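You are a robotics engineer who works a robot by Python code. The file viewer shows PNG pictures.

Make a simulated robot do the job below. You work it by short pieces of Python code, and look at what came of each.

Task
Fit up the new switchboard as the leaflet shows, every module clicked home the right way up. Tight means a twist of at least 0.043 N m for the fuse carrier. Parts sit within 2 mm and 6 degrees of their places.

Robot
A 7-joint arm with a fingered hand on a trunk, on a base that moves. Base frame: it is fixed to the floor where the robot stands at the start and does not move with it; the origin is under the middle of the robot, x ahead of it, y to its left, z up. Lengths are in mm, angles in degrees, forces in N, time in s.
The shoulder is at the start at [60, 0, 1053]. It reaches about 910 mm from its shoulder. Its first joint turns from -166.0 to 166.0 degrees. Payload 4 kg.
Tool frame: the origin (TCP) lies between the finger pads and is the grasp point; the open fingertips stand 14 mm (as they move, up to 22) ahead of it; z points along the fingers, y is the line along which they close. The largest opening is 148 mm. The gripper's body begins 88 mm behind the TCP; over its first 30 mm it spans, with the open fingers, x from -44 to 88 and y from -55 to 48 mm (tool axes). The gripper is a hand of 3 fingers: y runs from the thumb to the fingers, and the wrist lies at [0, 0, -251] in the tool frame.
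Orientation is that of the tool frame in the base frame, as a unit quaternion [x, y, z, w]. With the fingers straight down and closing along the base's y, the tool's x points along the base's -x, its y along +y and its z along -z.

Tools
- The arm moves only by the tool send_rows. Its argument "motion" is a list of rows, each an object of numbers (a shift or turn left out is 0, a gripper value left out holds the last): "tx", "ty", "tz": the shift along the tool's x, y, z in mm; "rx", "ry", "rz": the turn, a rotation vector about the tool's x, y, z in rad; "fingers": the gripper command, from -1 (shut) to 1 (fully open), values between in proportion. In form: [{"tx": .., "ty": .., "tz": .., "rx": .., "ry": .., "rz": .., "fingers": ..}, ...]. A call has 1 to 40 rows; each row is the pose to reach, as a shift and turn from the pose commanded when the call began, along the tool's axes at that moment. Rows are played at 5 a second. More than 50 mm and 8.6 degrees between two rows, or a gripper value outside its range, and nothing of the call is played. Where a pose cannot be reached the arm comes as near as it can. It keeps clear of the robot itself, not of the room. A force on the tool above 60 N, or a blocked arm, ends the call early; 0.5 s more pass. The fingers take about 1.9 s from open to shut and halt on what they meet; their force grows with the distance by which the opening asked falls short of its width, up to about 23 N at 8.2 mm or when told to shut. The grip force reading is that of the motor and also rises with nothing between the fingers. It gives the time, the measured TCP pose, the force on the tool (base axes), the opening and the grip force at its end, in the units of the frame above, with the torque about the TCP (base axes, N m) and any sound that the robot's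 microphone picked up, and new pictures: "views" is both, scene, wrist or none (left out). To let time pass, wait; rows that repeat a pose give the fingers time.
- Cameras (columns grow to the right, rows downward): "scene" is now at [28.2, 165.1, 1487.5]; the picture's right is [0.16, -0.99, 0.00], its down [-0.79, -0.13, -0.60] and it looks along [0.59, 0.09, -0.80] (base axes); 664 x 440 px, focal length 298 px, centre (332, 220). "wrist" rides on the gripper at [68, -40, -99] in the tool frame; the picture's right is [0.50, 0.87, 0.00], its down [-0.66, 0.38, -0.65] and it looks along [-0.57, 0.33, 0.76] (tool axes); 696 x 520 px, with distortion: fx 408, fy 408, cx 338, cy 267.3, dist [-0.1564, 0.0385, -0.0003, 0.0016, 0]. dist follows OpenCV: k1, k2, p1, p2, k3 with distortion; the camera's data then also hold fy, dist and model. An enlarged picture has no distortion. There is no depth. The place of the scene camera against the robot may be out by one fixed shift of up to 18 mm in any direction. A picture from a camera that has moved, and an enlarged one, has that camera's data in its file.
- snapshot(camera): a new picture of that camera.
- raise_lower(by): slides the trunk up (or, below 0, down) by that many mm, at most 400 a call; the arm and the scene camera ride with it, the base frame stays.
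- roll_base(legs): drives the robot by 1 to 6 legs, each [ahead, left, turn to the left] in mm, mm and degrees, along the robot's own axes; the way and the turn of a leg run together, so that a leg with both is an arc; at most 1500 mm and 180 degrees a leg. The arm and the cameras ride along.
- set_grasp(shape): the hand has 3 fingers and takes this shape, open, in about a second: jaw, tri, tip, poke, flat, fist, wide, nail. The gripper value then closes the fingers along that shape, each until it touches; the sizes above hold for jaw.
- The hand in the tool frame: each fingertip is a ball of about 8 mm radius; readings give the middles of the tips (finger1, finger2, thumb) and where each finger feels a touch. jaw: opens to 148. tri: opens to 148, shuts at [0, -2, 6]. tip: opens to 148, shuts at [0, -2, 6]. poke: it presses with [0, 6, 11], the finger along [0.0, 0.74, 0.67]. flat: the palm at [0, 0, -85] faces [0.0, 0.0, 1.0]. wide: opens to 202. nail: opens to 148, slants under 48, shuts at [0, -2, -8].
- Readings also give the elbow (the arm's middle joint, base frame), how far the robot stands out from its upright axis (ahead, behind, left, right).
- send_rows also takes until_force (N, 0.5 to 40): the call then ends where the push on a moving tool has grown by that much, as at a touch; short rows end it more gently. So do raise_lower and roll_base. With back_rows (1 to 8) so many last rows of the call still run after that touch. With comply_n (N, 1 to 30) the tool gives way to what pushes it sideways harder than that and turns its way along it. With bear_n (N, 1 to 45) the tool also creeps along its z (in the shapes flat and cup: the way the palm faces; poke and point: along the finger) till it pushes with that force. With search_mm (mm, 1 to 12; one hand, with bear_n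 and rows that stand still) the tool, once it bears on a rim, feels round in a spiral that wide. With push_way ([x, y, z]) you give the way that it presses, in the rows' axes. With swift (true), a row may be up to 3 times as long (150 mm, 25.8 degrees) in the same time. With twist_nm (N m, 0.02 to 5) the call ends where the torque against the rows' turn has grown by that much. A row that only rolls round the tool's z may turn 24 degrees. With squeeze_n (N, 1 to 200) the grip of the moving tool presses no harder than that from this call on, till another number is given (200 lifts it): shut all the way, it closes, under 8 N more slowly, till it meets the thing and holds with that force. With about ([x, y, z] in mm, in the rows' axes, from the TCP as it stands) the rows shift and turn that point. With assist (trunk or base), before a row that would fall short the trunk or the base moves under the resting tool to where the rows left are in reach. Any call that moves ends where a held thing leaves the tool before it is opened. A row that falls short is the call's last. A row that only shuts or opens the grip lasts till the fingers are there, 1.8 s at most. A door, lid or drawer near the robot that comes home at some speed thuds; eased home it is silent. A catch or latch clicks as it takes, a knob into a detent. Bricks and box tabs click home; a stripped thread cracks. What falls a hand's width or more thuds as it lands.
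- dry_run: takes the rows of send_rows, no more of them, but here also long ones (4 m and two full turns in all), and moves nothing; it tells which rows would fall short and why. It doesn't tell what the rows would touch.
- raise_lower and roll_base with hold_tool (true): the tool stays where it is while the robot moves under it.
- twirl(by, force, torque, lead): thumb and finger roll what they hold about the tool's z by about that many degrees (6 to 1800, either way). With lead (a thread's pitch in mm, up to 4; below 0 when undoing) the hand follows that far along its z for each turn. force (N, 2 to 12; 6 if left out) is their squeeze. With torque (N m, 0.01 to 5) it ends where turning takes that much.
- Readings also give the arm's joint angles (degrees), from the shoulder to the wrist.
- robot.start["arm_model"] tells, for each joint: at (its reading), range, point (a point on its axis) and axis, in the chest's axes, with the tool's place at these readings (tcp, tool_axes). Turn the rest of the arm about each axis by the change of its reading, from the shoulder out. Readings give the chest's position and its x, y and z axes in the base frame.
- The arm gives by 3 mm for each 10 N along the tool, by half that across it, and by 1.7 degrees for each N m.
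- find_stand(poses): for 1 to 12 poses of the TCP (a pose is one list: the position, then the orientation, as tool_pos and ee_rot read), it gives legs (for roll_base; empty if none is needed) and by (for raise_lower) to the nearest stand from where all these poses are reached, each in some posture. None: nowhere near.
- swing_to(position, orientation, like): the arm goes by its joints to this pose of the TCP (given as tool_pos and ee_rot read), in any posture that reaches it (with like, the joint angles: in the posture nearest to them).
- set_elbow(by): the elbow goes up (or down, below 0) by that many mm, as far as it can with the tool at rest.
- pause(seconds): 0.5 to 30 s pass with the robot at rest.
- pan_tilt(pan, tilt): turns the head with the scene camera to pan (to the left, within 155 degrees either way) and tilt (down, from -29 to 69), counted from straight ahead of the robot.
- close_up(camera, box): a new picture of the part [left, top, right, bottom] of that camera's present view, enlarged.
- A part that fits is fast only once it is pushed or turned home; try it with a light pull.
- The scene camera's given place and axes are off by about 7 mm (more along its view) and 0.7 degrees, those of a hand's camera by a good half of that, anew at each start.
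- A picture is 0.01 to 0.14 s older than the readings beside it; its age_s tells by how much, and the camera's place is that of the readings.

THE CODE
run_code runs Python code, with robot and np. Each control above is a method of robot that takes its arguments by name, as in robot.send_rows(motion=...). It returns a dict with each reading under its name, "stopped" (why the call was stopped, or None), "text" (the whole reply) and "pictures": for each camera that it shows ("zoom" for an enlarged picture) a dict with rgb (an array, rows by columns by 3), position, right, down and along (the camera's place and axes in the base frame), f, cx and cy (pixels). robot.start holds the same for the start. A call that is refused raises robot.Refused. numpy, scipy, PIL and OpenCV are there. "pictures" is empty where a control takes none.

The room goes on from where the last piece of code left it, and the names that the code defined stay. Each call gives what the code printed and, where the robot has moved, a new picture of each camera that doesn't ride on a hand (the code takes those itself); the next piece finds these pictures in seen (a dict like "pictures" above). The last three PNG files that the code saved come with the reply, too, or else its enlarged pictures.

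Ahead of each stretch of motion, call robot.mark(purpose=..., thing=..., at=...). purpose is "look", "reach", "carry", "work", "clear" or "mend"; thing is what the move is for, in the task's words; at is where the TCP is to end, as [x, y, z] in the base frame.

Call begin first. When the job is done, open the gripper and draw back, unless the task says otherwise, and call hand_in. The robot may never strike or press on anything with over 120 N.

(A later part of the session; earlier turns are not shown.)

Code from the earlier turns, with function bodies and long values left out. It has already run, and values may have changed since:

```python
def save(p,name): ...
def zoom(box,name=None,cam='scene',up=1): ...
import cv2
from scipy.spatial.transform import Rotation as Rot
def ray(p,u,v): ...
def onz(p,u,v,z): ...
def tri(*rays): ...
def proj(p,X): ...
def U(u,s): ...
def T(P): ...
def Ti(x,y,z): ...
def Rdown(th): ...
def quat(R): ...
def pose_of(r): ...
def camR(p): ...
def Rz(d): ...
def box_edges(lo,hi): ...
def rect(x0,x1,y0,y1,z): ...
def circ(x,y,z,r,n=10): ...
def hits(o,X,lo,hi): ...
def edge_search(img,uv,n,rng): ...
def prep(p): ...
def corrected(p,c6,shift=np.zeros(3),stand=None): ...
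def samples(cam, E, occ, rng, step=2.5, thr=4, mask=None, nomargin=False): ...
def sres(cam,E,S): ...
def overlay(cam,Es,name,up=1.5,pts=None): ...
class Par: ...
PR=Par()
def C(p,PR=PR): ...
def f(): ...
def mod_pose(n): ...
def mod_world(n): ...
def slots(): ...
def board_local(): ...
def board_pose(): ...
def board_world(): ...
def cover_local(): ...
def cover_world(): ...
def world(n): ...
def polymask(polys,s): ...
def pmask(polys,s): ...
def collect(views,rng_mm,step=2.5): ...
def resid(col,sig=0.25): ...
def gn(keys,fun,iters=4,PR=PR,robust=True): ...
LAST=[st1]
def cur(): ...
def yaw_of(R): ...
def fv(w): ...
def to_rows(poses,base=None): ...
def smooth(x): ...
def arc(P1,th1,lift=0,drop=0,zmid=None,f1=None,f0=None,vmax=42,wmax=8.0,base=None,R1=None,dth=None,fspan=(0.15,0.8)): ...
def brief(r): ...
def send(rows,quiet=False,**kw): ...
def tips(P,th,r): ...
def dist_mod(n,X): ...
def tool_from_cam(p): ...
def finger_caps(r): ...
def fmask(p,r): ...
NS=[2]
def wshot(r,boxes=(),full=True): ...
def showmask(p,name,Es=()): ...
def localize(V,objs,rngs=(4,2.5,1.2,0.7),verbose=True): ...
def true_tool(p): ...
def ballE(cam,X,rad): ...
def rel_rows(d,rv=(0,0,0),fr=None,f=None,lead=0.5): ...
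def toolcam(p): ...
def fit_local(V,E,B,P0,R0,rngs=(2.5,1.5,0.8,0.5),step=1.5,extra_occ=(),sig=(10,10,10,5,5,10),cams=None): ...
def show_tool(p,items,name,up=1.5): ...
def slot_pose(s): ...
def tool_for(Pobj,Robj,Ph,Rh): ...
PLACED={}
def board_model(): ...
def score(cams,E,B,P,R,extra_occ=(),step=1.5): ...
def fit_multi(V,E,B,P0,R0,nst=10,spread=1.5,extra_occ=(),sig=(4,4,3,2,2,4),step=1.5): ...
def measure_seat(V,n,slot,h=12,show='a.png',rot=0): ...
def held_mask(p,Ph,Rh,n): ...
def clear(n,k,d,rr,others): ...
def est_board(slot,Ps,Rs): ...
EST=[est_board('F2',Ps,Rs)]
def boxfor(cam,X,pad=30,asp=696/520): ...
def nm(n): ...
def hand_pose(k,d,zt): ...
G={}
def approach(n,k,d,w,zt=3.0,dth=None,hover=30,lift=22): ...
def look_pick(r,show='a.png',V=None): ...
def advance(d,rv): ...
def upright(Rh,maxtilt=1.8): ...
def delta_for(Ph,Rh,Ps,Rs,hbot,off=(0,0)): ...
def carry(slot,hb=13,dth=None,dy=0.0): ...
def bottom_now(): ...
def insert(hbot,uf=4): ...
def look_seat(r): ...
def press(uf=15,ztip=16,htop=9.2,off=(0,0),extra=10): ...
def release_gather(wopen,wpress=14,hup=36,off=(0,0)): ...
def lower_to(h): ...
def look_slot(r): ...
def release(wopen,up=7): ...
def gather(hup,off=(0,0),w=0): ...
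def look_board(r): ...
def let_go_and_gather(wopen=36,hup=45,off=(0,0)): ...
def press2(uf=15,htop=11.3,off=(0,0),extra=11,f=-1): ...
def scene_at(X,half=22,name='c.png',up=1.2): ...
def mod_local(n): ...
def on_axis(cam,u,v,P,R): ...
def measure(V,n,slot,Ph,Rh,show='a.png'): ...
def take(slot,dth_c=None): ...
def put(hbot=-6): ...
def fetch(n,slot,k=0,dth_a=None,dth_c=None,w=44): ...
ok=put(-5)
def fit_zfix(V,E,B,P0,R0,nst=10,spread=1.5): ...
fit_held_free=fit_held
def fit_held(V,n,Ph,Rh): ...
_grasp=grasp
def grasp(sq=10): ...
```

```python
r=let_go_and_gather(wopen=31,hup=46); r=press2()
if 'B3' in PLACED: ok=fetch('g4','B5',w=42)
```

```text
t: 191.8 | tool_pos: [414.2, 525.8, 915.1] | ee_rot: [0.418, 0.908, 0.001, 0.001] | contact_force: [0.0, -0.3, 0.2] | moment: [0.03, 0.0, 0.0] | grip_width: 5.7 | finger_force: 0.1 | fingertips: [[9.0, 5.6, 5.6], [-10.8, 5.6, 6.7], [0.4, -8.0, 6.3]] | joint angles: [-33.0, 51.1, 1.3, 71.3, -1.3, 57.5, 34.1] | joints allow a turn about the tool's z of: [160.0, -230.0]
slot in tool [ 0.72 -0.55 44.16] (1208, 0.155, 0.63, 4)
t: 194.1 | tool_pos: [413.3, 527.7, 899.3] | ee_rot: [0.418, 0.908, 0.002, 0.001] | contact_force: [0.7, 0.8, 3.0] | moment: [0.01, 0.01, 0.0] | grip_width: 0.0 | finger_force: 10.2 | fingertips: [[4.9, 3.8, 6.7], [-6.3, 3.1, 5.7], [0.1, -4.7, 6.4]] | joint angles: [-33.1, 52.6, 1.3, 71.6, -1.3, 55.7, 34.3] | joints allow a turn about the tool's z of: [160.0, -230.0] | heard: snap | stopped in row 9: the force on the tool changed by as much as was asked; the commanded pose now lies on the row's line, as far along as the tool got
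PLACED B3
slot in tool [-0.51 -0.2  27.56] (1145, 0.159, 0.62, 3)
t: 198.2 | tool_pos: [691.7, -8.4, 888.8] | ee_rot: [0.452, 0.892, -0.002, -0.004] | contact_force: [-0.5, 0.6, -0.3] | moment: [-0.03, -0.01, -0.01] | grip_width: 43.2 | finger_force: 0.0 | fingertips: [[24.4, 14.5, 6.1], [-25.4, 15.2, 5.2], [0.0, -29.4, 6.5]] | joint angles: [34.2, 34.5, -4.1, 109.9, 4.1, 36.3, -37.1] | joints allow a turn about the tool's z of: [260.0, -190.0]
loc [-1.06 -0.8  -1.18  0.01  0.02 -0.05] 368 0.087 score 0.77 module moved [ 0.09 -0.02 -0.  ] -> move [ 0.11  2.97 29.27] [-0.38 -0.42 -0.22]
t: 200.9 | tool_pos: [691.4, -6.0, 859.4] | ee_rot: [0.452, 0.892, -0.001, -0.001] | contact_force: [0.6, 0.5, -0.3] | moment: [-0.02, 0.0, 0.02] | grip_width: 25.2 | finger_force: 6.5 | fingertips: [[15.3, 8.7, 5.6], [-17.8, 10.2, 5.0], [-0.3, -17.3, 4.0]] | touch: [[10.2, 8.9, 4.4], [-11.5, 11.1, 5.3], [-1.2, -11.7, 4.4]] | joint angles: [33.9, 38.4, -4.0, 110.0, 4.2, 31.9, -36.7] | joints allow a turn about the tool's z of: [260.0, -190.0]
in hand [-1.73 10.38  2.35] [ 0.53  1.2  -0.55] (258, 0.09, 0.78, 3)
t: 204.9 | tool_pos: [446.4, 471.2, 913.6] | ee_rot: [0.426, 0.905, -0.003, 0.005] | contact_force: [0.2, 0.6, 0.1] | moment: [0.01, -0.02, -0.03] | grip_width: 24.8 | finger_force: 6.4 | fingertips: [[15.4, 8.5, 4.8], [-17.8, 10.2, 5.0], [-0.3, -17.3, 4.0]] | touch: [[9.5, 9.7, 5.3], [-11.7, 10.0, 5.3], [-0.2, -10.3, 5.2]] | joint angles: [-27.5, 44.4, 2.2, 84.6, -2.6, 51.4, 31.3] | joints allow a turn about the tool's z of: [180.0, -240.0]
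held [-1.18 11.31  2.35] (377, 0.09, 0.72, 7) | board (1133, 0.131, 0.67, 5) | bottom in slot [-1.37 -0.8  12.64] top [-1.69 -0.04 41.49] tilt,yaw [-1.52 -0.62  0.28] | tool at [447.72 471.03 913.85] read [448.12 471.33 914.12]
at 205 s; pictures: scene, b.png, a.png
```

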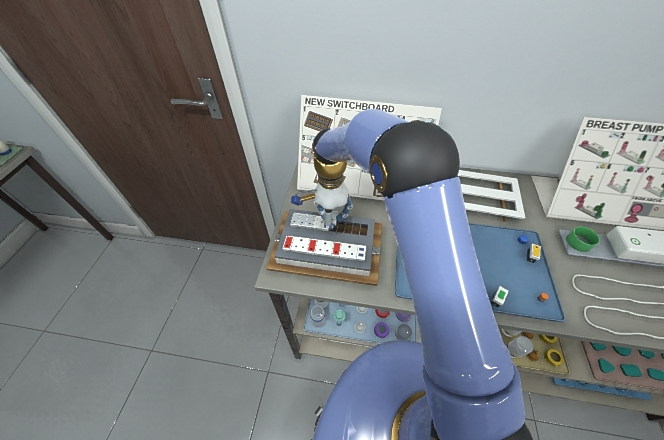

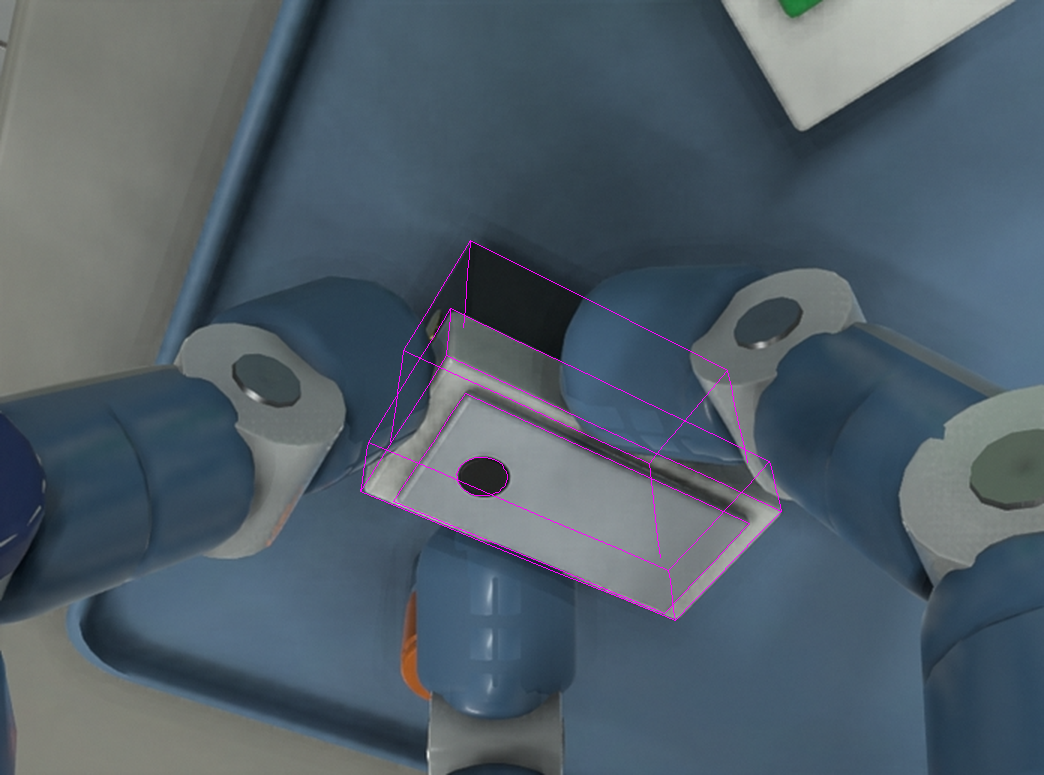

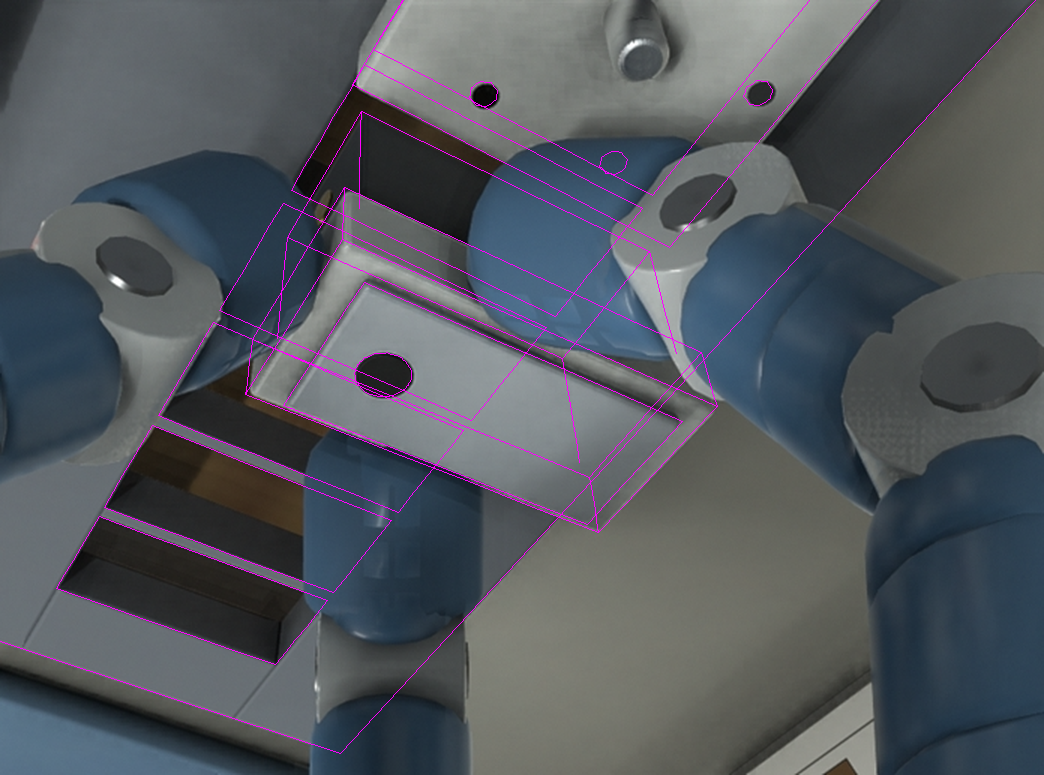

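```python
def put(hbot=-6,tol=1.8):
    if G['q1'][2]<0.58 or G['q2'][2]<0.55: print('POOR FIT'); return False
    r=lower_to(3.0); b=bottom_now(); rel=Rot.from_matrix(G['Rs'].T@G['Rh']).as_rotvec(degrees=True)
    if np.abs(b[:2]).max()>tol or np.abs(rel).max()>3 or b[2]<1 or G['q1'][2]<0.58 or G['q2'][2]<0.55: print('CHECK'); return False
    r=insert(hbot,uf=3)
    return bottom_now()[2]<-2.5
ok=put(-6); print(ok)
if ok:
    r=let_go_and_gather(wopen=31,hup=46); r=press2(); p=scene_at(slot_pose('B4')[0]+[0,0,10],half=32)
    Ph,Rh=hand_pose(0,9,4.5); Pm,Rm=mod_pose('yel'); Pt,Rt=tool_for(Pm,Rm,Ph,Rh)
    path=arc(Pt+[0,0,30],yaw_of(Rt),lift=22,drop=10,zmid=945,f1=fv(44),base=EST[0]); print(len(path),yaw_of(Rt)); print(robot.dry_run(motion=to_rows(path+[(Pt,Rt,None)],EST[0]))['text'])
```

```text
move [-1.57  0.84  9.64] [0.03 0.68 0.29]
t: 205.8 | tool_pos: [448.7, 469.5, 903.3] | ee_rot: [0.426, 0.905, 0.0, -0.003] | contact_force: [0.2, 0.5, -0.5] | moment: [0.01, 0.0, -0.01] | grip_width: 24.8 | finger_force: 7.2 | fingertips: [[15.4, 8.5, 4.8], [-17.8, 10.2, 5.0], [-0.3, -17.3, 4.0]] | touch: [[9.9, 9.4, 5.5], [-12.2, 10.4, 5.1], [-0.6, -11.5, 5.3]] | joint angles: [-26.4, 45.2, 2.7, 85.2, -1.9, 49.7, 30.2] | joints allow a turn about the tool's z of: [180.0, -240.0]
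held [-1.23 11.32  2.35] (362, 0.099, 0.69, 7) | board (1087, 0.125, 0.68, 5) | bottom in slot [0.1  0.39 2.67] top [ 0.28  1.24 31.51] tilt,yaw [-1.69  0.35  0.16] | tool at [449.97 470.35 903.93] read [450.56 471.35 904.48]
t: 207.5 | tool_pos: [448.5, 469.1, 896.0] | ee_rot: [0.429, 0.904, -0.002, 0.0] | contact_force: [-1.4, -0.6, 0.8] | moment: [0.0, 0.01, 0.01] | grip_width: 24.7 | finger_force: 9.9 | fingertips: [[15.4, 8.5, 4.8], [-17.8, 10.2, 5.0], [0.0, -16.0, 3.8]] | touch: [[9.9, 8.7, 4.6], [-11.9, 10.3, 5.2], [0.3, -10.2, 4.7]] | joint angles: [-27.0, 46.0, 2.3, 85.1, -2.2, 49.1, 31.1] | joints allow a turn about the tool's z of: [180.0, -240.0] | stopped in row 3: the force on the tool changed by as much as was asked; the commanded pose now lies on the row's line, as far along as the tool got
held [-1.6  11.47  2.35] (330, 0.087, 0.67, 7) | board (1083, 0.116, 0.69, 6) | bottom in slot [ 0.02  0.4  -4.5 ] top [ 0.44  1.15 24.34] tilt,yaw [-1.49  0.83 -0.08] | tool at [449.58 470.45 896.73] read [448.92 470.87 896.48]
True
t: 210.0 | tool_pos: [457.1, 475.1, 915.4] | ee_rot: [0.429, 0.904, -0.002, 0.0] | contact_force: [-0.2, 0.7, 0.1] | moment: [-0.01, 0.02, 0.04] | grip_width: 3.6 | finger_force: 0.1 | fingertips: [[10.0, 6.1, 5.3], [-9.1, 4.1, 5.9], [0.1, -9.8, 6.9]] | joint angles: [-26.4, 45.4, 2.3, 82.3, -2.1, 52.5, 30.3] | joints allow a turn about the tool's z of: [180.0, -240.0]
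slot in tool [ 0.49  0.6  45.5 ] (927, 0.149, 0.62, 4)
t: 212.3 | tool_pos: [456.9, 475.1, 897.7] | ee_rot: [0.43, 0.903, 0.001, -0.001] | contact_force: [0.2, 0.6, 2.5] | moment: [-0.03, 0.01, 0.02] | grip_width: 0.0 | finger_force: 10.0 | fingertips: [[6.2, 4.0, 6.4], [-4.3, 4.0, 6.1], [0.4, -5.7, 6.2]] | joint angles: [-26.4, 47.0, 2.2, 82.8, -2.1, 50.1, 30.4] | joints allow a turn about the tool's z of: [180.0, -240.0] | heard: snap | stopped in row 9: the force on the tool changed by as much as was asked; the commanded pose now lies on the row's line, as far along as the tool got
PLACED B5
slot in tool [ 0.02 -0.32 27.81] (928, 0.148, 0.64, 4)
24 -155.7126955906673
every row is in reach
fingertips at the last pose, as now bent (base frame): [[845.0, 45.0, 850.0], [841.0, 55.0, 850.0], [851.0, 54.0, 850.0]]
at 212 s; pictures: scene, a.png, c.png
```

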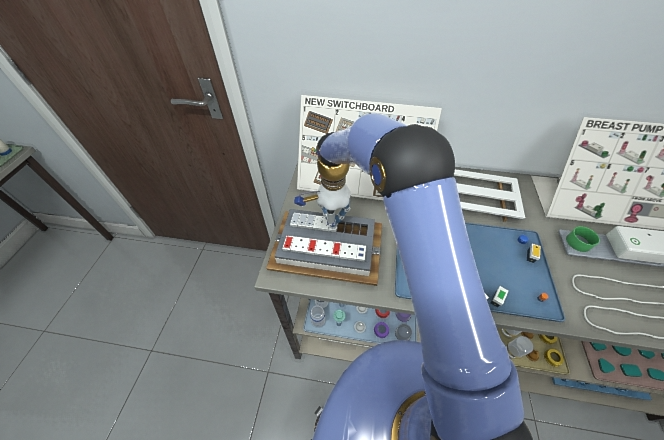

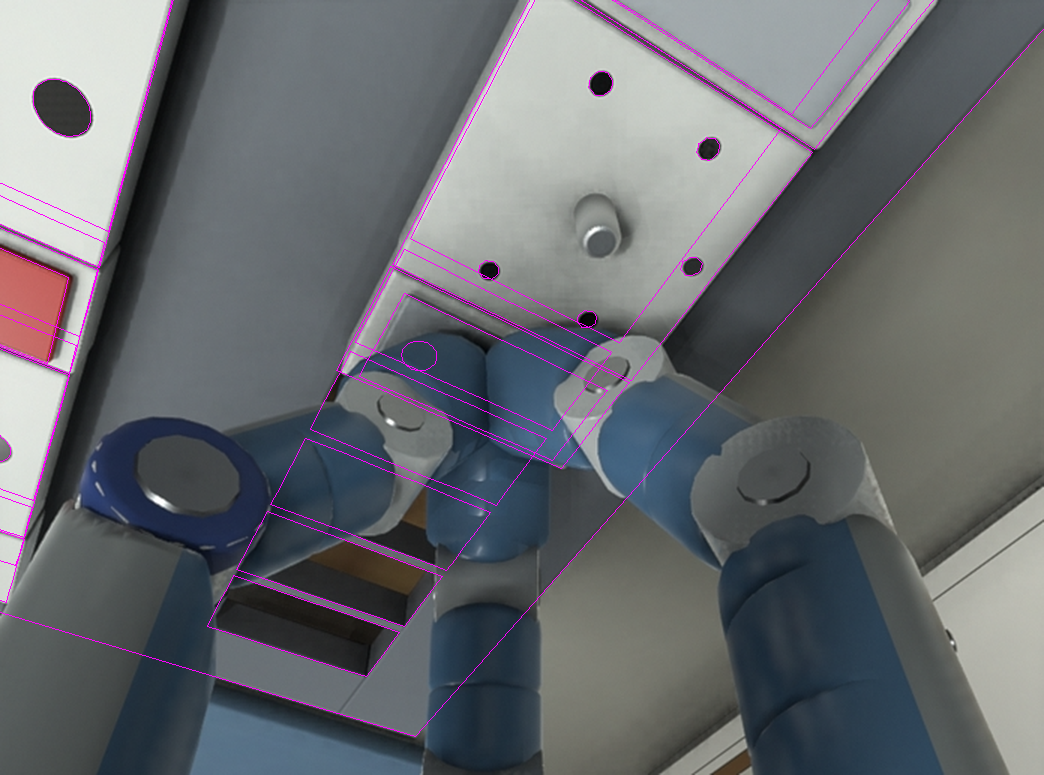

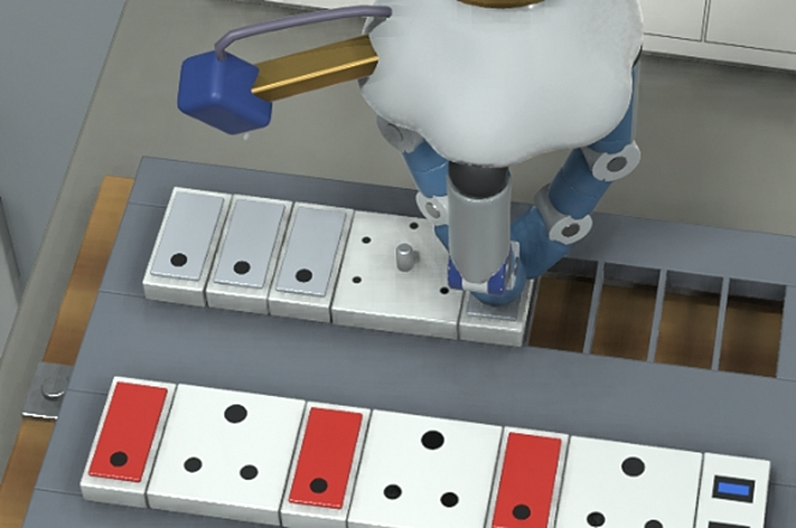

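```python
ok=fetch('yel','B6',w=42)
```

```text
t: 217.6 | tool_pos: [846.6, 50.3, 886.3] | ee_rot: [0.842, -0.54, -0.003, 0.001] | contact_force: [-0.9, -0.6, 0.0] | moment: [-0.02, -0.01, -0.02] | grip_width: 42.5 | finger_force: 0.1 | fingertips: [[24.8, 14.5, 6.2], [-25.3, 14.5, 6.0], [0.3, -29.0, 6.1]] | joint angles: [56.4, 67.5, 50.7, 64.1, -49.8, 69.1, -172.6] | joints allow a turn about the tool's z of: [360.0, 0.0]
loc [ 2.25 -0.98 -0.84 -0.04 -0.04  0.04] 485 0.132 score 0.75 module moved [ 1.69 -0.1   0.14] -> move [-1.53  0.79 25.99] [0.26 0.18 0.18]
t: 219.7 | tool_pos: [844.5, 52.4, 860.2] | ee_rot: [0.842, -0.54, -0.003, 0.001] | contact_force: [0.5, 0.3, 0.8] | moment: [0.02, 0.01, 0.0] | grip_width: 23.0 | finger_force: 10.1 | fingertips: [[16.6, 9.6, 6.1], [-15.7, 8.9, 6.2], [-1.2, -17.5, 4.8]] | touch: [[10.0, 8.4, 5.3], [-10.6, 9.1, 6.9], [-0.9, -11.9, 5.2]] | joint angles: [55.9, 69.3, 49.4, 64.8, -50.5, 66.5, -171.8] | joints allow a turn about the tool's z of: [360.0, 0.0]
in hand [ 0.12 10.27  4.79] [ 0.95 -0.27  0.89] (257, 0.093, 0.76, 6)
t: 225.0 | tool_pos: [463.4, 452.7, 916.4] | ee_rot: [0.414, 0.91, -0.001, -0.001] | contact_force: [0.0, 0.1, 1.0] | moment: [-0.01, -0.01, -0.01] | grip_width: 23.1 | finger_force: 10.1 | fingertips: [[16.9, 10.1, 4.9], [-15.6, 10.3, 5.3], [0.0, -16.3, 5.2]] | touch: [[10.1, 10.3, 4.9], [-11.0, 10.1, 5.1], [0.1, -10.0, 5.5]] | joint angles: [-11.9, 44.3, 21.3, 87.8, -18.7, 51.5, 38.6] | joints allow a turn about the tool's z of: [180.0, -240.0]
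held [-0.24 11.92  4.79] (369, 0.086, 0.77, 4) | board (1054, 0.134, 0.65, 4) | bottom in slot [-1.46  0.89 13.35] top [-1.46  1.38 42.2 ] tilt,yaw [-0.97  0.02  0.47] | tool at [463.8  453.22 917.  ] read [463.67 454.67 917.31]
at 225 s; pictures: scene, b.png, a.png
```

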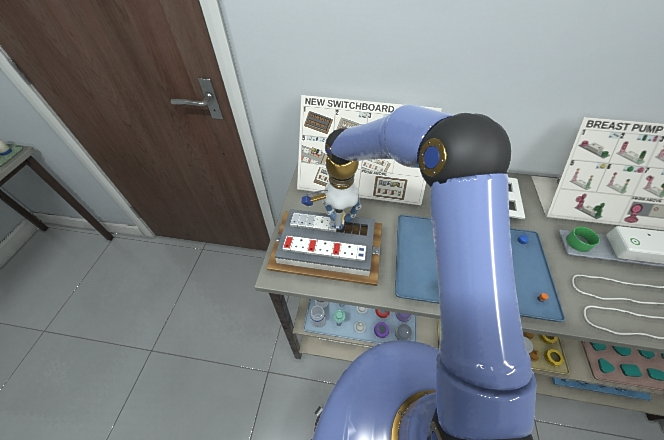

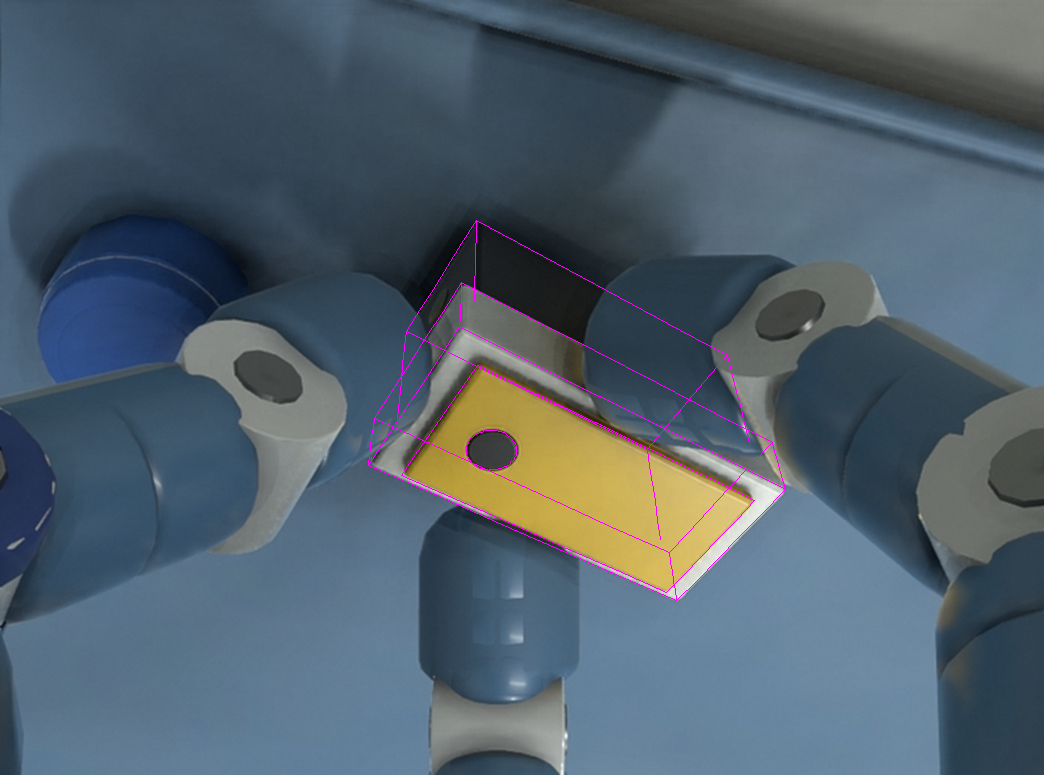

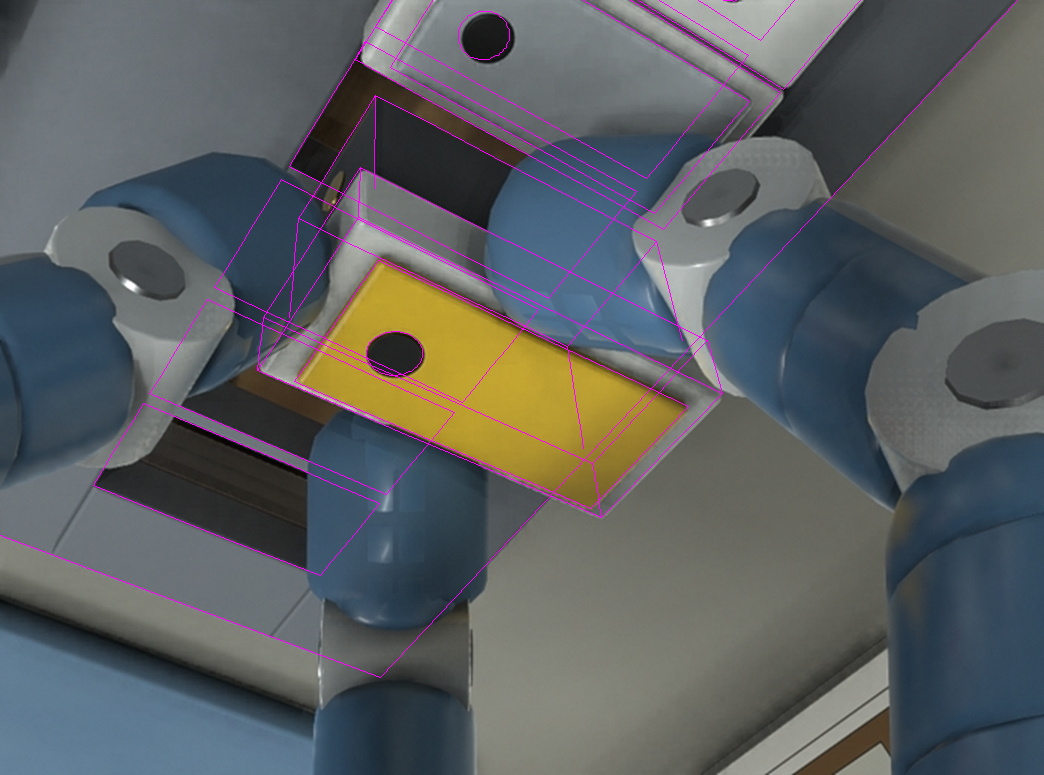

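```python
def fetch(n,slot,k=0,dth_a=None,dth_c=None,w=44):
    V=approach(n,k,9.0,w,zt=4.0,dth=dth_a)
    if G['score']<0.5: print('LOW SCORE'); return False
    return take(slot,dth_c)
ok=put(-6); print(ok)
if ok:
    r=let_go_and_gather(wopen=34,hup=46); r=press2()
    if 'B6' in PLACED: ok=fetch('green','B7')
```

```text
move [-1.39 -0.86 10.32] [0.11 0.1  0.47]
t: 226.0 | tool_pos: [462.7, 449.9, 906.7] | ee_rot: [0.418, 0.909, -0.001, -0.001] | contact_force: [-0.3, 1.1, -1.0] | moment: [-0.02, 0.04, 0.02] | grip_width: 23.1 | finger_force: 10.3 | fingertips: [[16.9, 10.1, 4.9], [-15.6, 10.3, 5.3], [0.0, -16.3, 5.2]] | touch: [[11.2, 10.9, 5.3], [-11.5, 9.7, 5.1], [-0.2, -9.5, 5.6]] | joint angles: [-12.1, 45.0, 20.8, 88.4, -18.9, 50.1, 39.2] | joints allow a turn about the tool's z of: [180.0, -240.0]
held [-0.35 12.03  4.79] (371, 0.095, 0.75, 6) | board (1043, 0.143, 0.64, 5) | bottom in slot [0.87 0.19 3.37] top [ 0.12  0.64 32.21] tilt,yaw [-0.88 -1.48  0.03] | tool at [464.03 451.62 907.02] read [464.19 452.26 906.97]
t: 226.9 | tool_pos: [462.4, 450.6, 898.5] | ee_rot: [0.418, 0.909, 0.0, -0.001] | contact_force: [0.6, -0.3, 0.9] | moment: [-0.02, -0.05, -0.01] | grip_width: 23.0 | finger_force: 10.0 | fingertips: [[16.9, 10.1, 4.9], [-15.6, 10.3, 5.3], [0.0, -16.3, 5.2]] | touch: [[11.1, 10.3, 5.2], [-11.1, 9.9, 4.2], [-0.2, -10.5, 5.1]] | joint angles: [-12.4, 45.7, 20.4, 88.7, -19.2, 49.0, 39.5] | joints allow a turn about the tool's z of: [180.0, -240.0]
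held [-0.49 12.12  4.79] (343, 0.092, 0.72, 7) | board (1055, 0.131, 0.65, 5) | bottom in slot [ 1.01  0.03 -5.02] top [ 0.32 -0.04 23.83] tilt,yaw [ 0.13 -1.36  0.31] | tool at [463.49 451.09 898.63] read [463.15 451.61 898.26]
True
t: 229.6 | tool_pos: [471.6, 461.1, 915.4] | ee_rot: [0.418, 0.909, -0.001, -0.001] | contact_force: [0.8, 0.1, -0.1] | moment: [0.03, -0.01, 0.01] | grip_width: 0.1 | finger_force: 1.5 | fingertips: [[7.7, 4.8, 7.0], [-8.1, 4.7, 6.7], [0.1, -6.9, 6.8]] | joint angles: [-12.1, 45.9, 20.7, 84.8, -18.5, 52.7, 37.9] | joints allow a turn about the tool's z of: [180.0, -240.0]
slot in tool [-0.64 -1.53 45.34] (876, 0.174, 0.58, 3)
t: 231.9 | tool_pos: [471.6, 458.7, 897.1] | ee_rot: [0.417, 0.909, -0.003, -0.002] | contact_force: [0.6, 0.3, 3.7] | moment: [-0.04, -0.02, -0.01] | grip_width: 0.1 | finger_force: 10.2 | fingertips: [[6.4, 3.8, 5.8], [-5.0, 3.7, 7.1], [-0.4, -6.1, 5.8]] | joint angles: [-12.5, 47.6, 20.0, 85.1, -18.7, 51.0, 38.1] | joints allow a turn about the tool's z of: [180.0, -240.0] | heard: snap | stopped in row 9: the force on the tool changed by as much as was asked; the commanded pose now lies on the row's line, as far along as the tool got
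PLACED B6
slot in tool [-0.23 -0.39 27.82] (881, 0.157, 0.6, 4)
t: 235.5 | tool_pos: [634.9, 38.0, 885.2] | ee_rot: [0.628, 0.779, 0.0, -0.005] | contact_force: [0.5, 0.3, 0.3] | moment: [0.0, 0.02, 0.02] | grip_width: 45.4 | finger_force: 0.0 | fingertips: [[26.4, 15.0, 4.7], [-26.2, 14.8, 5.5], [-0.3, -30.0, 5.6]] | joint angles: [38.7, 29.6, 9.7, 121.2, -8.8, 30.2, 5.3] | joints allow a turn about the tool's z of: [230.0, -230.0]
loc [-0.39 -0.43 -0.53  0.01 -0.01 -0.15] 339 0.065 score 0.84 module moved [0. 0. 0.] -> move [ 0.19  0.7  26.24] [-0.44 -0.38  0.14]
t: 238.0 | tool_pos: [635.9, 39.2, 858.8] | ee_rot: [0.627, 0.779, 0.0, 0.0] | contact_force: [0.0, -0.3, 0.7] | moment: [-0.02, 0.01, -0.04] | grip_width: 22.1 | finger_force: 10.4 | fingertips: [[17.9, 10.2, 5.0], [-16.5, 9.1, 4.6], [0.2, -16.9, 4.5]] | touch: [[12.8, 10.0, 5.4], [-9.7, 9.2, 5.6], [-0.4, -10.9, 5.0]] | joint angles: [36.9, 33.3, 8.0, 121.4, -10.2, 26.0, 6.8] | joints allow a turn about the tool's z of: [230.0, -230.0]
in hand [ 0.97 10.93  3.46] [ 0.5  -1.07 -1.23] (227, 0.073, 0.82, 5)
t: 241.7 | tool_pos: [477.2, 433.9, 916.1] | ee_rot: [0.431, 0.902, 0.001, -0.001] | contact_force: [-1.2, 0.7, 0.3] | moment: [-0.03, 0.0, -0.01] | grip_width: 23.5 | finger_force: 9.7 | fingertips: [[16.7, 10.5, 4.7], [-14.7, 8.9, 4.2], [0.0, -16.0, 4.8]] | touch: [[11.4, 10.3, 4.5], [-9.9, 9.1, 5.0], [-0.2, -9.6, 5.1]] | joint angles: [-10.0, 42.4, 20.1, 91.2, -17.7, 49.4, 38.2] | joints allow a turn about the tool's z of: [190.0, -240.0]
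held [ 0.36 12.36  3.45] (308, 0.102, 0.74, 5) | board (1036, 0.167, 0.59, 4) | bottom in slot [ 0.58 -0.51 14.34] top [-0.03 -0.26 43.19] tilt,yaw [-0.48 -1.22 -0.25] | tool at [477.76 433.47 916.59] read [477.88 434.94 917.59]
at 242 s; pictures: scene, b.png, a.png
```

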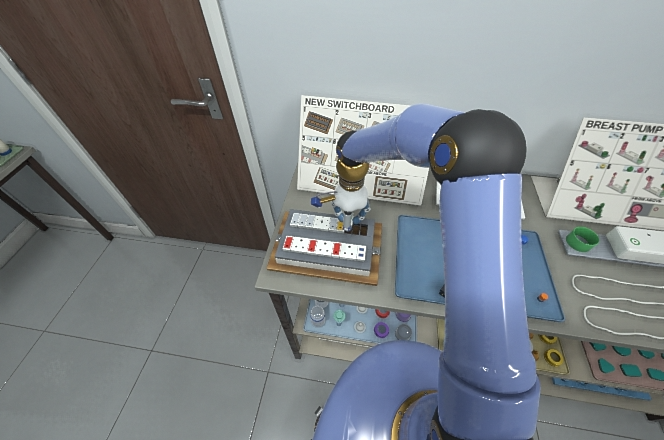

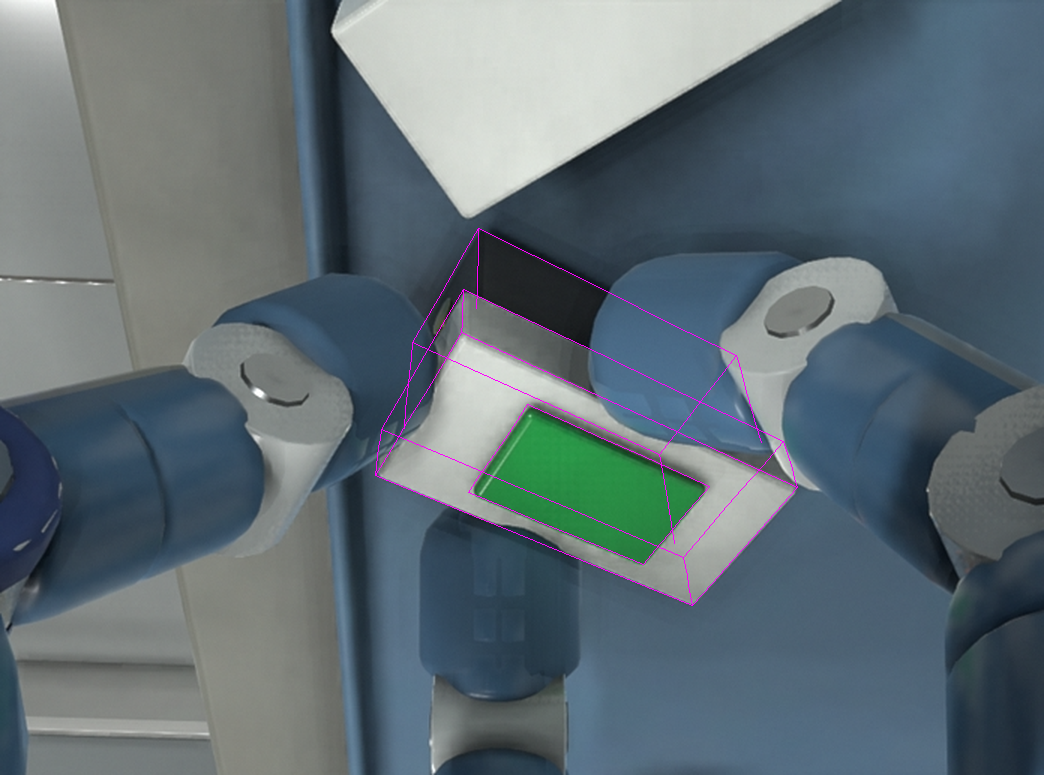

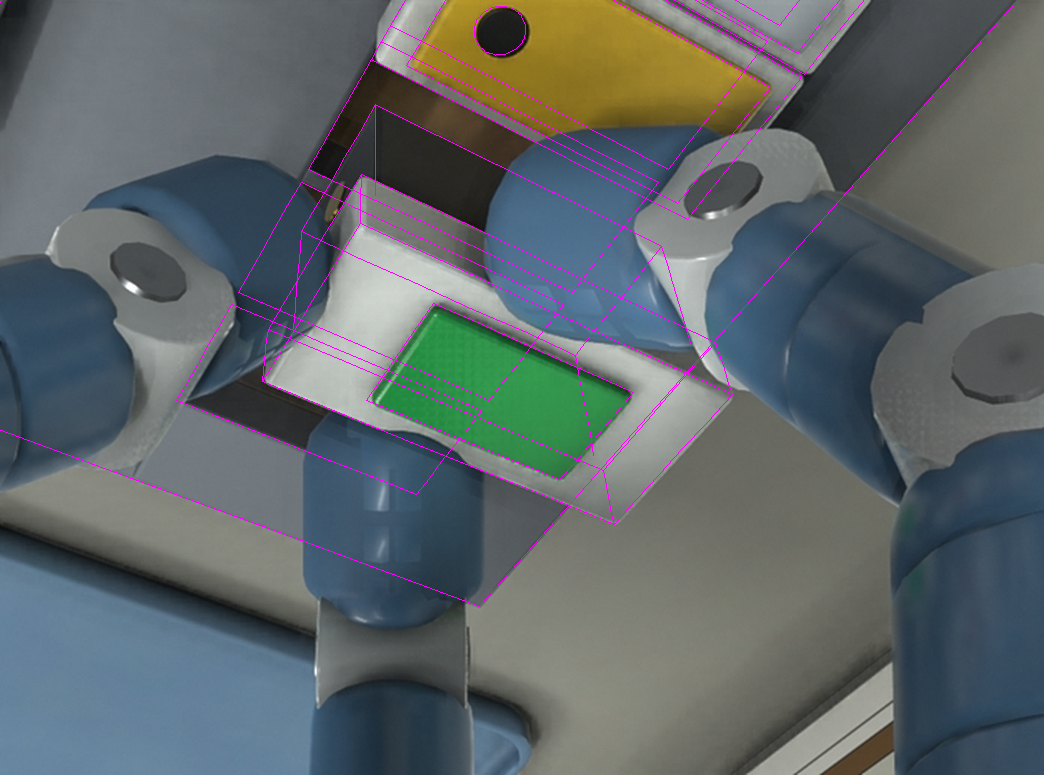

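```python
def placed_local(s):
    n,dz=PLACED[s]; x,y,_,_=slots()[s]; o=PR.v.get('o_'+s,np.zeros(4)); return np.array([x,y,dz])+o[:3],Rz(o[3])
def board_model():
    E=[board_local()]; B=[]
    for s,(n,dz) in PLACED.items():
        e,b=mod_local(n); off,R=placed_local(s); e=e[(e[:,:,2].min(1)>-0.5)]@R.T+off
        E.append(e); B+=[(lo+off,hi+off) for lo,hi in (b[:1]+b[2:])]
    return np.concatenate(E),B
_world=world
def world(n):
    if n.startswith('@'):
        s=n[1:]; e,b=mod_local(PLACED[s][0]); e=e[e[:,:,2].min(1)>-9.5]; off,R=placed_local(s); Pb,Rb=board_pose(); P=Pb+Rb@off; R=Rb@R
        return e@R.T+P,[(P,R,lo,hi) for lo,hi in (b[:1]+b[2:])]
    return _world(n)
BV=[]
def sshot(boxes):
    name='s%d'%NS[0]; NS[0]+=1; PR.add('n_'+name,PR.v['n_s1'],[1.,1.,1.,.08,.08,.08]); out=[zoom([int(v) for v in b]) for b in boxes]
    for p in out: p['kind']='S';p['shot']=name
    return out
def hand_mask_scene(p):
    P,R=EST[0]; pts=np.array([[0,0,-10],[0,0,-40],[0,0,-75],[0,0,-110],[0,0,-150],[0,0,-200],[0,0,-250],[68,-40,-99],[45,-25,-110]])@R.T+P; rad=np.array([36,56,58,56,50,50,60,25,20]); o=C(p)['position']; pts=pts-o
    def m(X,uv):
        d=X-o; L=np.linalg.norm(d,axis=1); d=d/L[:,None]; s=np.clip(d@pts.T,0,L[:,None])
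        return (((pts**2).sum(1)[None]-2*s*(d@pts.T)+s*s)>rad[None]**2).all(1)
    p['mask']=m
def refine_placed(extraV=(),tiles=((274,206,346,254),(272,228,344,276),(322,208,394,256),(318,232,390,280))):
    S=sshot(tiles)
    for p in S: hand_mask_scene(p)
    for s in PLACED:
        if 'o_'+s not in PR.v: PR.add('o_'+s,np.zeros(4),[.3,.3,.1,.5])
    objs=['board']+['@'+s for s in PLACED]; ks=['n_'+S[0]['shot']]+['o_'+s for s in PLACED]
    BV.append((S,objs))
    for V in extraV:
        localize(V,objs,rngs=(2.5,1.5,0.8,0.5),verbose=False); BV.append((V,objs))
    ks=list({'n_'+V[0]['shot'] for V,_ in BV})+['o_'+s for s in PLACED]
    for rng in (1.0,0.7,0.5):
        col=collect([(p,o) for V,o in BV for p in V],rng,step=2); gn(ks,lambda:resid(col),iters=2)
    print('residual',np.median(abs(resid(col,1))).round(3),{s:np.round(PR.v['o_'+s],2).tolist() for s in PLACED}); return S
def held_mask(p,Ph,Rh,n):
    m0=p['mask']; cam=toolcam(p); E,B=mod_local(n); H=cv2.convexHull(proj(cam,E.reshape(-1,3)@Rh.T+Ph).astype(np.float32))
    p['mask']=lambda X,uv: m0(X,uv)&np.array([cv2.pointPolygonTest(H,(float(a),float(b)),True)<-4 for a,b in uv])
Vx=wshot(LAST[0],[(0,0,350,262),(250,0,600,262)])
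for p in Vx: held_mask(p,G['Ph'],G['Rh'],G['n'])
S=refine_placed([Vx]); overlay(C(S[0]),[world('board')[0]]+[world('@'+s)[0] for s in PLACED],'b.png')
G['Ph'],G['Rh'],G['Ps'],G['Rs']=measure(G['V'],G['n'],G['slot'],G['Ph'],G['Rh'])
```

```text
residual 0.097 {'F2': [-0.38, 0.33, -0.03, 0.11], 'F4': [-0.21, 0.3, 0.06, 0.1], 'F6': [0.05, 0.21, 0.23, 0.08], 'F1': [-0.42, -0.03, -0.01, -0.25], 'F3': [-0.22, 0.22, -0.0, 0.24], 'F5': [-0.05, 0.64, 0.04, 0.11], 'F7': [0.21, 0.67, 0.2, 0.03], 'B4': [-0.34, 0.41, -0.02, 0.3], 'B1': [-0.63, 0.57, 0.05, -0.43], 'B2': [-0.63, 0.69, 0.06, 0.37], 'B3': [-0.62, 0.67, 0.05, -0.15], 'B5': [-0.11, 0.88, -0.07, 0.13], 'B6': [-0.07, 0.8, -0.06, 0.12]}
held [ 0.36 12.37  3.45] (308, 0.101, 0.74, 8) | board (1059, 0.11, 0.74, 5) | bottom in slot [ 0.53  0.17 14.02] top [-0.17  0.69 42.86] tilt,yaw [-1.03 -1.4  -0.38] | tool at [478.39 434.24 916.38] read [477.88 434.94 917.59]
at 242 s; pictures: b.png, a.png
```

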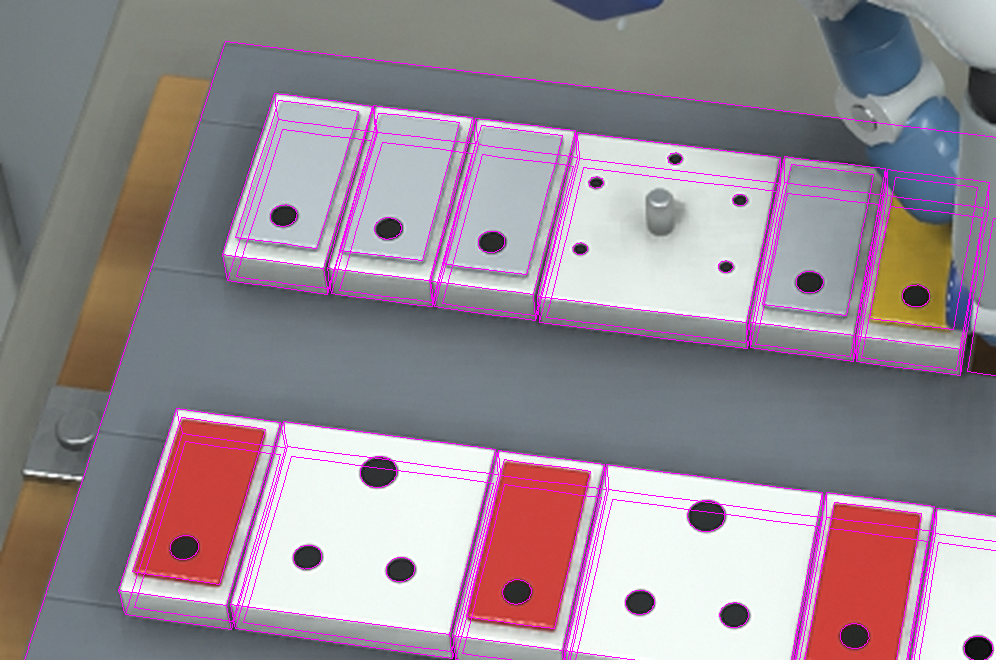

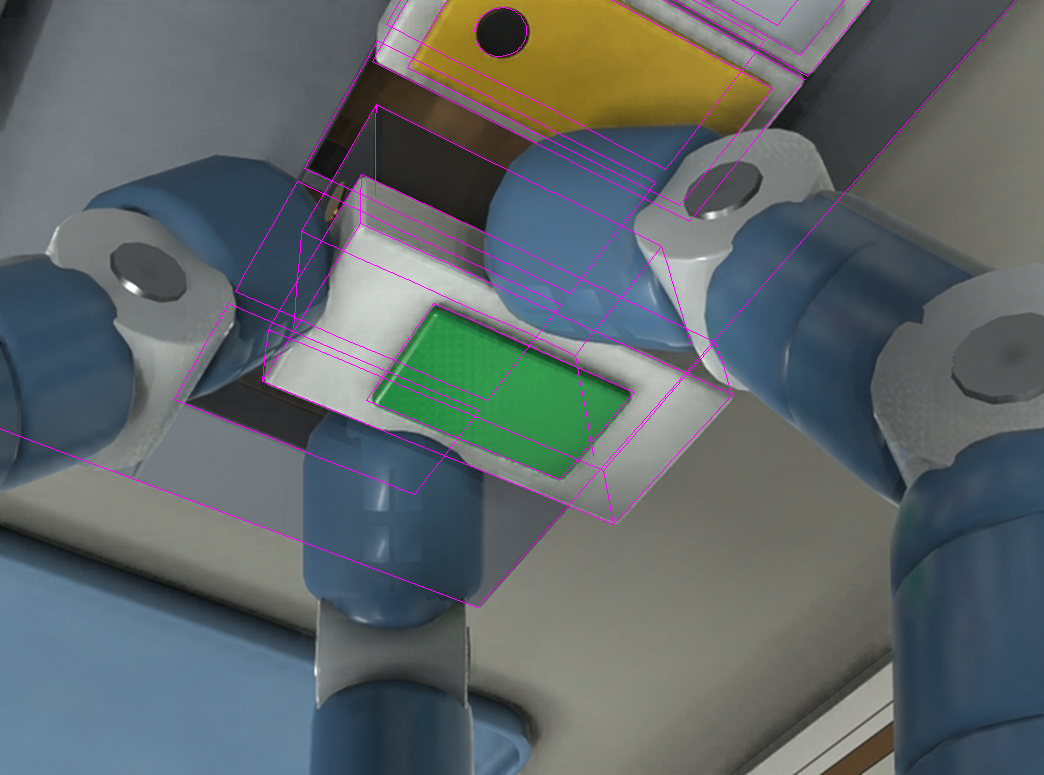

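```python
_df=delta_for
def delta_for(Ph,Rh,Ps,Rs,hbot,off=(0.1,0.35)): return _df(Ph,Rh,Ps,Rs,hbot,off)
ok=put(-6); print(ok)
if ok:
    r=let_go_and_gather(wopen=34,hup=46); r=press2(htop=10.6)
    if 'B7' in PLACED: ok=fetch('fuse','B8')
```

```text
move [ 0.29  0.1  11.05] [-0.18  0.19 -0.38]
t: 242.7 | tool_pos: [477.5, 433.1, 905.9] | ee_rot: [0.428, 0.904, 0.0, -0.001] | contact_force: [1.1, 0.0, -0.8] | moment: [-0.02, -0.02, -0.05] | grip_width: 23.5 | finger_force: 10.4 | fingertips: [[16.7, 10.5, 4.7], [-14.7, 8.9, 4.2], [-0.3, -14.7, 4.9]] | touch: [[11.2, 9.0, 4.8], [-9.8, 9.8, 4.5], [-0.4, -9.4, 5.5]] | joint angles: [-10.1, 43.5, 19.8, 91.3, -18.2, 48.3, 37.9] | joints allow a turn about the tool's z of: [190.0, -240.0]
held [ 0.3  12.51  3.45] (311, 0.141, 0.71, 8) | board (1034, 0.103, 0.74, 5) | bottom in slot [0.73 1.03 3.83] top [ 0.36  1.45 32.68] tilt,yaw [-0.83 -0.74  0.21] | tool at [479.23 434.2  906.21] read [479.57 434.02 906.34]
t: 244.0 | tool_pos: [476.3, 432.6, 897.1] | ee_rot: [0.431, 0.902, 0.005, 0.001] | contact_force: [-0.2, 0.8, 1.9] | moment: [0.01, -0.03, -0.01] | grip_width: 23.6 | finger_force: 9.8 | fingertips: [[16.7, 10.5, 4.7], [-15.8, 9.5, 5.1], [-0.3, -14.7, 4.9]] | touch: [[12.5, 9.8, 5.1], [-9.7, 8.4, 5.4], [-0.2, -10.2, 3.7]] | joint angles: [-10.7, 44.0, 19.1, 92.4, -18.6, 46.2, 39.0] | joints allow a turn about the tool's z of: [190.0, -240.0]
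held [-0.18 13.32  3.45] (251, 0.097, 0.67, 1) | board (1063, 0.103, 0.75, 5) | bottom in slot [ 0.93  0.53 -5.45] top [ 0.09  0.59 23.39] tilt,yaw [-0.1  -1.68 -1.36] | tool at [477.37 433.78 896.79] read [477.67 433.88 895.77]
True
t: 246.7 | tool_pos: [487.9, 440.5, 913.2] | ee_rot: [0.432, 0.902, 0.002, -0.005] | contact_force: [0.3, -0.6, 0.3] | moment: [0.0, 0.0, 0.01] | grip_width: 8.8 | finger_force: 0.1 | fingertips: [[11.5, 7.2, 5.1], [-9.2, 7.0, 6.4], [-0.4, -10.5, 6.3]] | joint angles: [-8.6, 44.3, 21.4, 88.6, -18.6, 50.4, 37.7] | joints allow a turn about the tool's z of: [190.0, -240.0]
slot in tool [ 0.61 -0.33 44.1 ] (919, 0.131, 0.7, 4)
t: 249.1 | tool_pos: [486.2, 440.6, 897.7] | ee_rot: [0.431, 0.902, 0.004, -0.002] | contact_force: [0.9, -0.1, 3.2] | moment: [-0.03, -0.05, -0.04] | grip_width: 0.1 | finger_force: 10.2 | fingertips: [[6.4, 4.0, 5.9], [-5.3, 3.8, 7.0], [-0.3, -5.9, 6.2]] | joint angles: [-9.5, 45.7, 20.4, 89.1, -19.2, 48.3, 38.4] | joints allow a turn about the tool's z of: [190.0, -240.0] | heard: snap | stopped in row 9: the force on the tool changed by as much as was asked; the commanded pose now lies on the row's line, as far along as the tool got
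PLACED B7
slot in tool [ 0.17  0.   28.  ] (897, 0.108, 0.75, 4)
t: 252.2 | tool_pos: [556.8, 142.0, 888.2] | ee_rot: [0.65, 0.76, 0.0, -0.003] | contact_force: [1.7, -0.9, -0.3] | moment: [0.0, 0.0, -0.01] | grip_width: 43.8 | finger_force: 0.1 | fingertips: [[26.0, 15.1, 6.0], [-26.4, 14.9, 5.9], [-0.1, -29.6, 5.7]] | joint angles: [20.1, 25.5, 10.2, 129.4, -9.3, 25.9, 28.8] | joints allow a turn about the tool's z of: [210.0, -250.0]
loc [ 0.53  1.14 -1.89 -0.04 -0.02 -0.12] 290 0.135 score 0.67 module moved [0. 0. 0.] -> move [-1.18 -2.36 28.51] [-0.27 -0.21  0.17]
t: 254.8 | tool_pos: [554.9, 140.4, 860.3] | ee_rot: [0.649, 0.761, 0.0, -0.003] | contact_force: [-0.8, -0.6, -0.1] | moment: [-0.01, -0.01, 0.0] | grip_width: 24.0 | finger_force: 6.9 | fingertips: [[17.2, 9.1, 4.2], [-17.7, 9.0, 4.2], [-0.2, -17.5, 4.7]] | touch: [[10.8, 9.1, 5.4], [-11.1, 9.3, 4.6], [-0.3, -12.0, 5.0]] | joint angles: [19.3, 29.9, 9.2, 130.1, -12.1, 20.8, 31.4] | joints allow a turn about the tool's z of: [210.0, -250.0]
in hand [-0.48 10.77  2.42] [ 0.21  1.18 -0.96] (193, 0.09, 0.74, 2)
t: 257.8 | tool_pos: [489.3, 415.1, 915.1] | ee_rot: [0.427, 0.904, 0.001, -0.001] | contact_force: [0.3, 0.4, 0.3] | moment: [0.02, -0.01, -0.03] | grip_width: 23.0 | finger_force: 9.7 | fingertips: [[17.2, 9.1, 4.2], [-16.0, 9.8, 5.0], [-0.7, -15.9, 5.2]] | touch: [[11.0, 8.6, 5.3], [-10.7, 9.7, 5.9], [-0.3, -9.8, 5.4]] | joint angles: [-6.5, 41.5, 21.6, 93.7, -18.9, 48.4, 36.6] | joints allow a turn about the tool's z of: [190.0, -240.0]
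held [-0.23 11.98  2.42] (282, 0.089, 0.76, 7) | board (963, 0.104, 0.72, 5) | bottom in slot [-1.61 -1.68 14.67] top [-0.99 -0.9  43.51] tilt,yaw [-1.53  1.24  1.16] | tool at [491.19 417.25 916.  ] read [489.98 417.61 914.87]
at 258 s; pictures: scene, b.png, a.png
```

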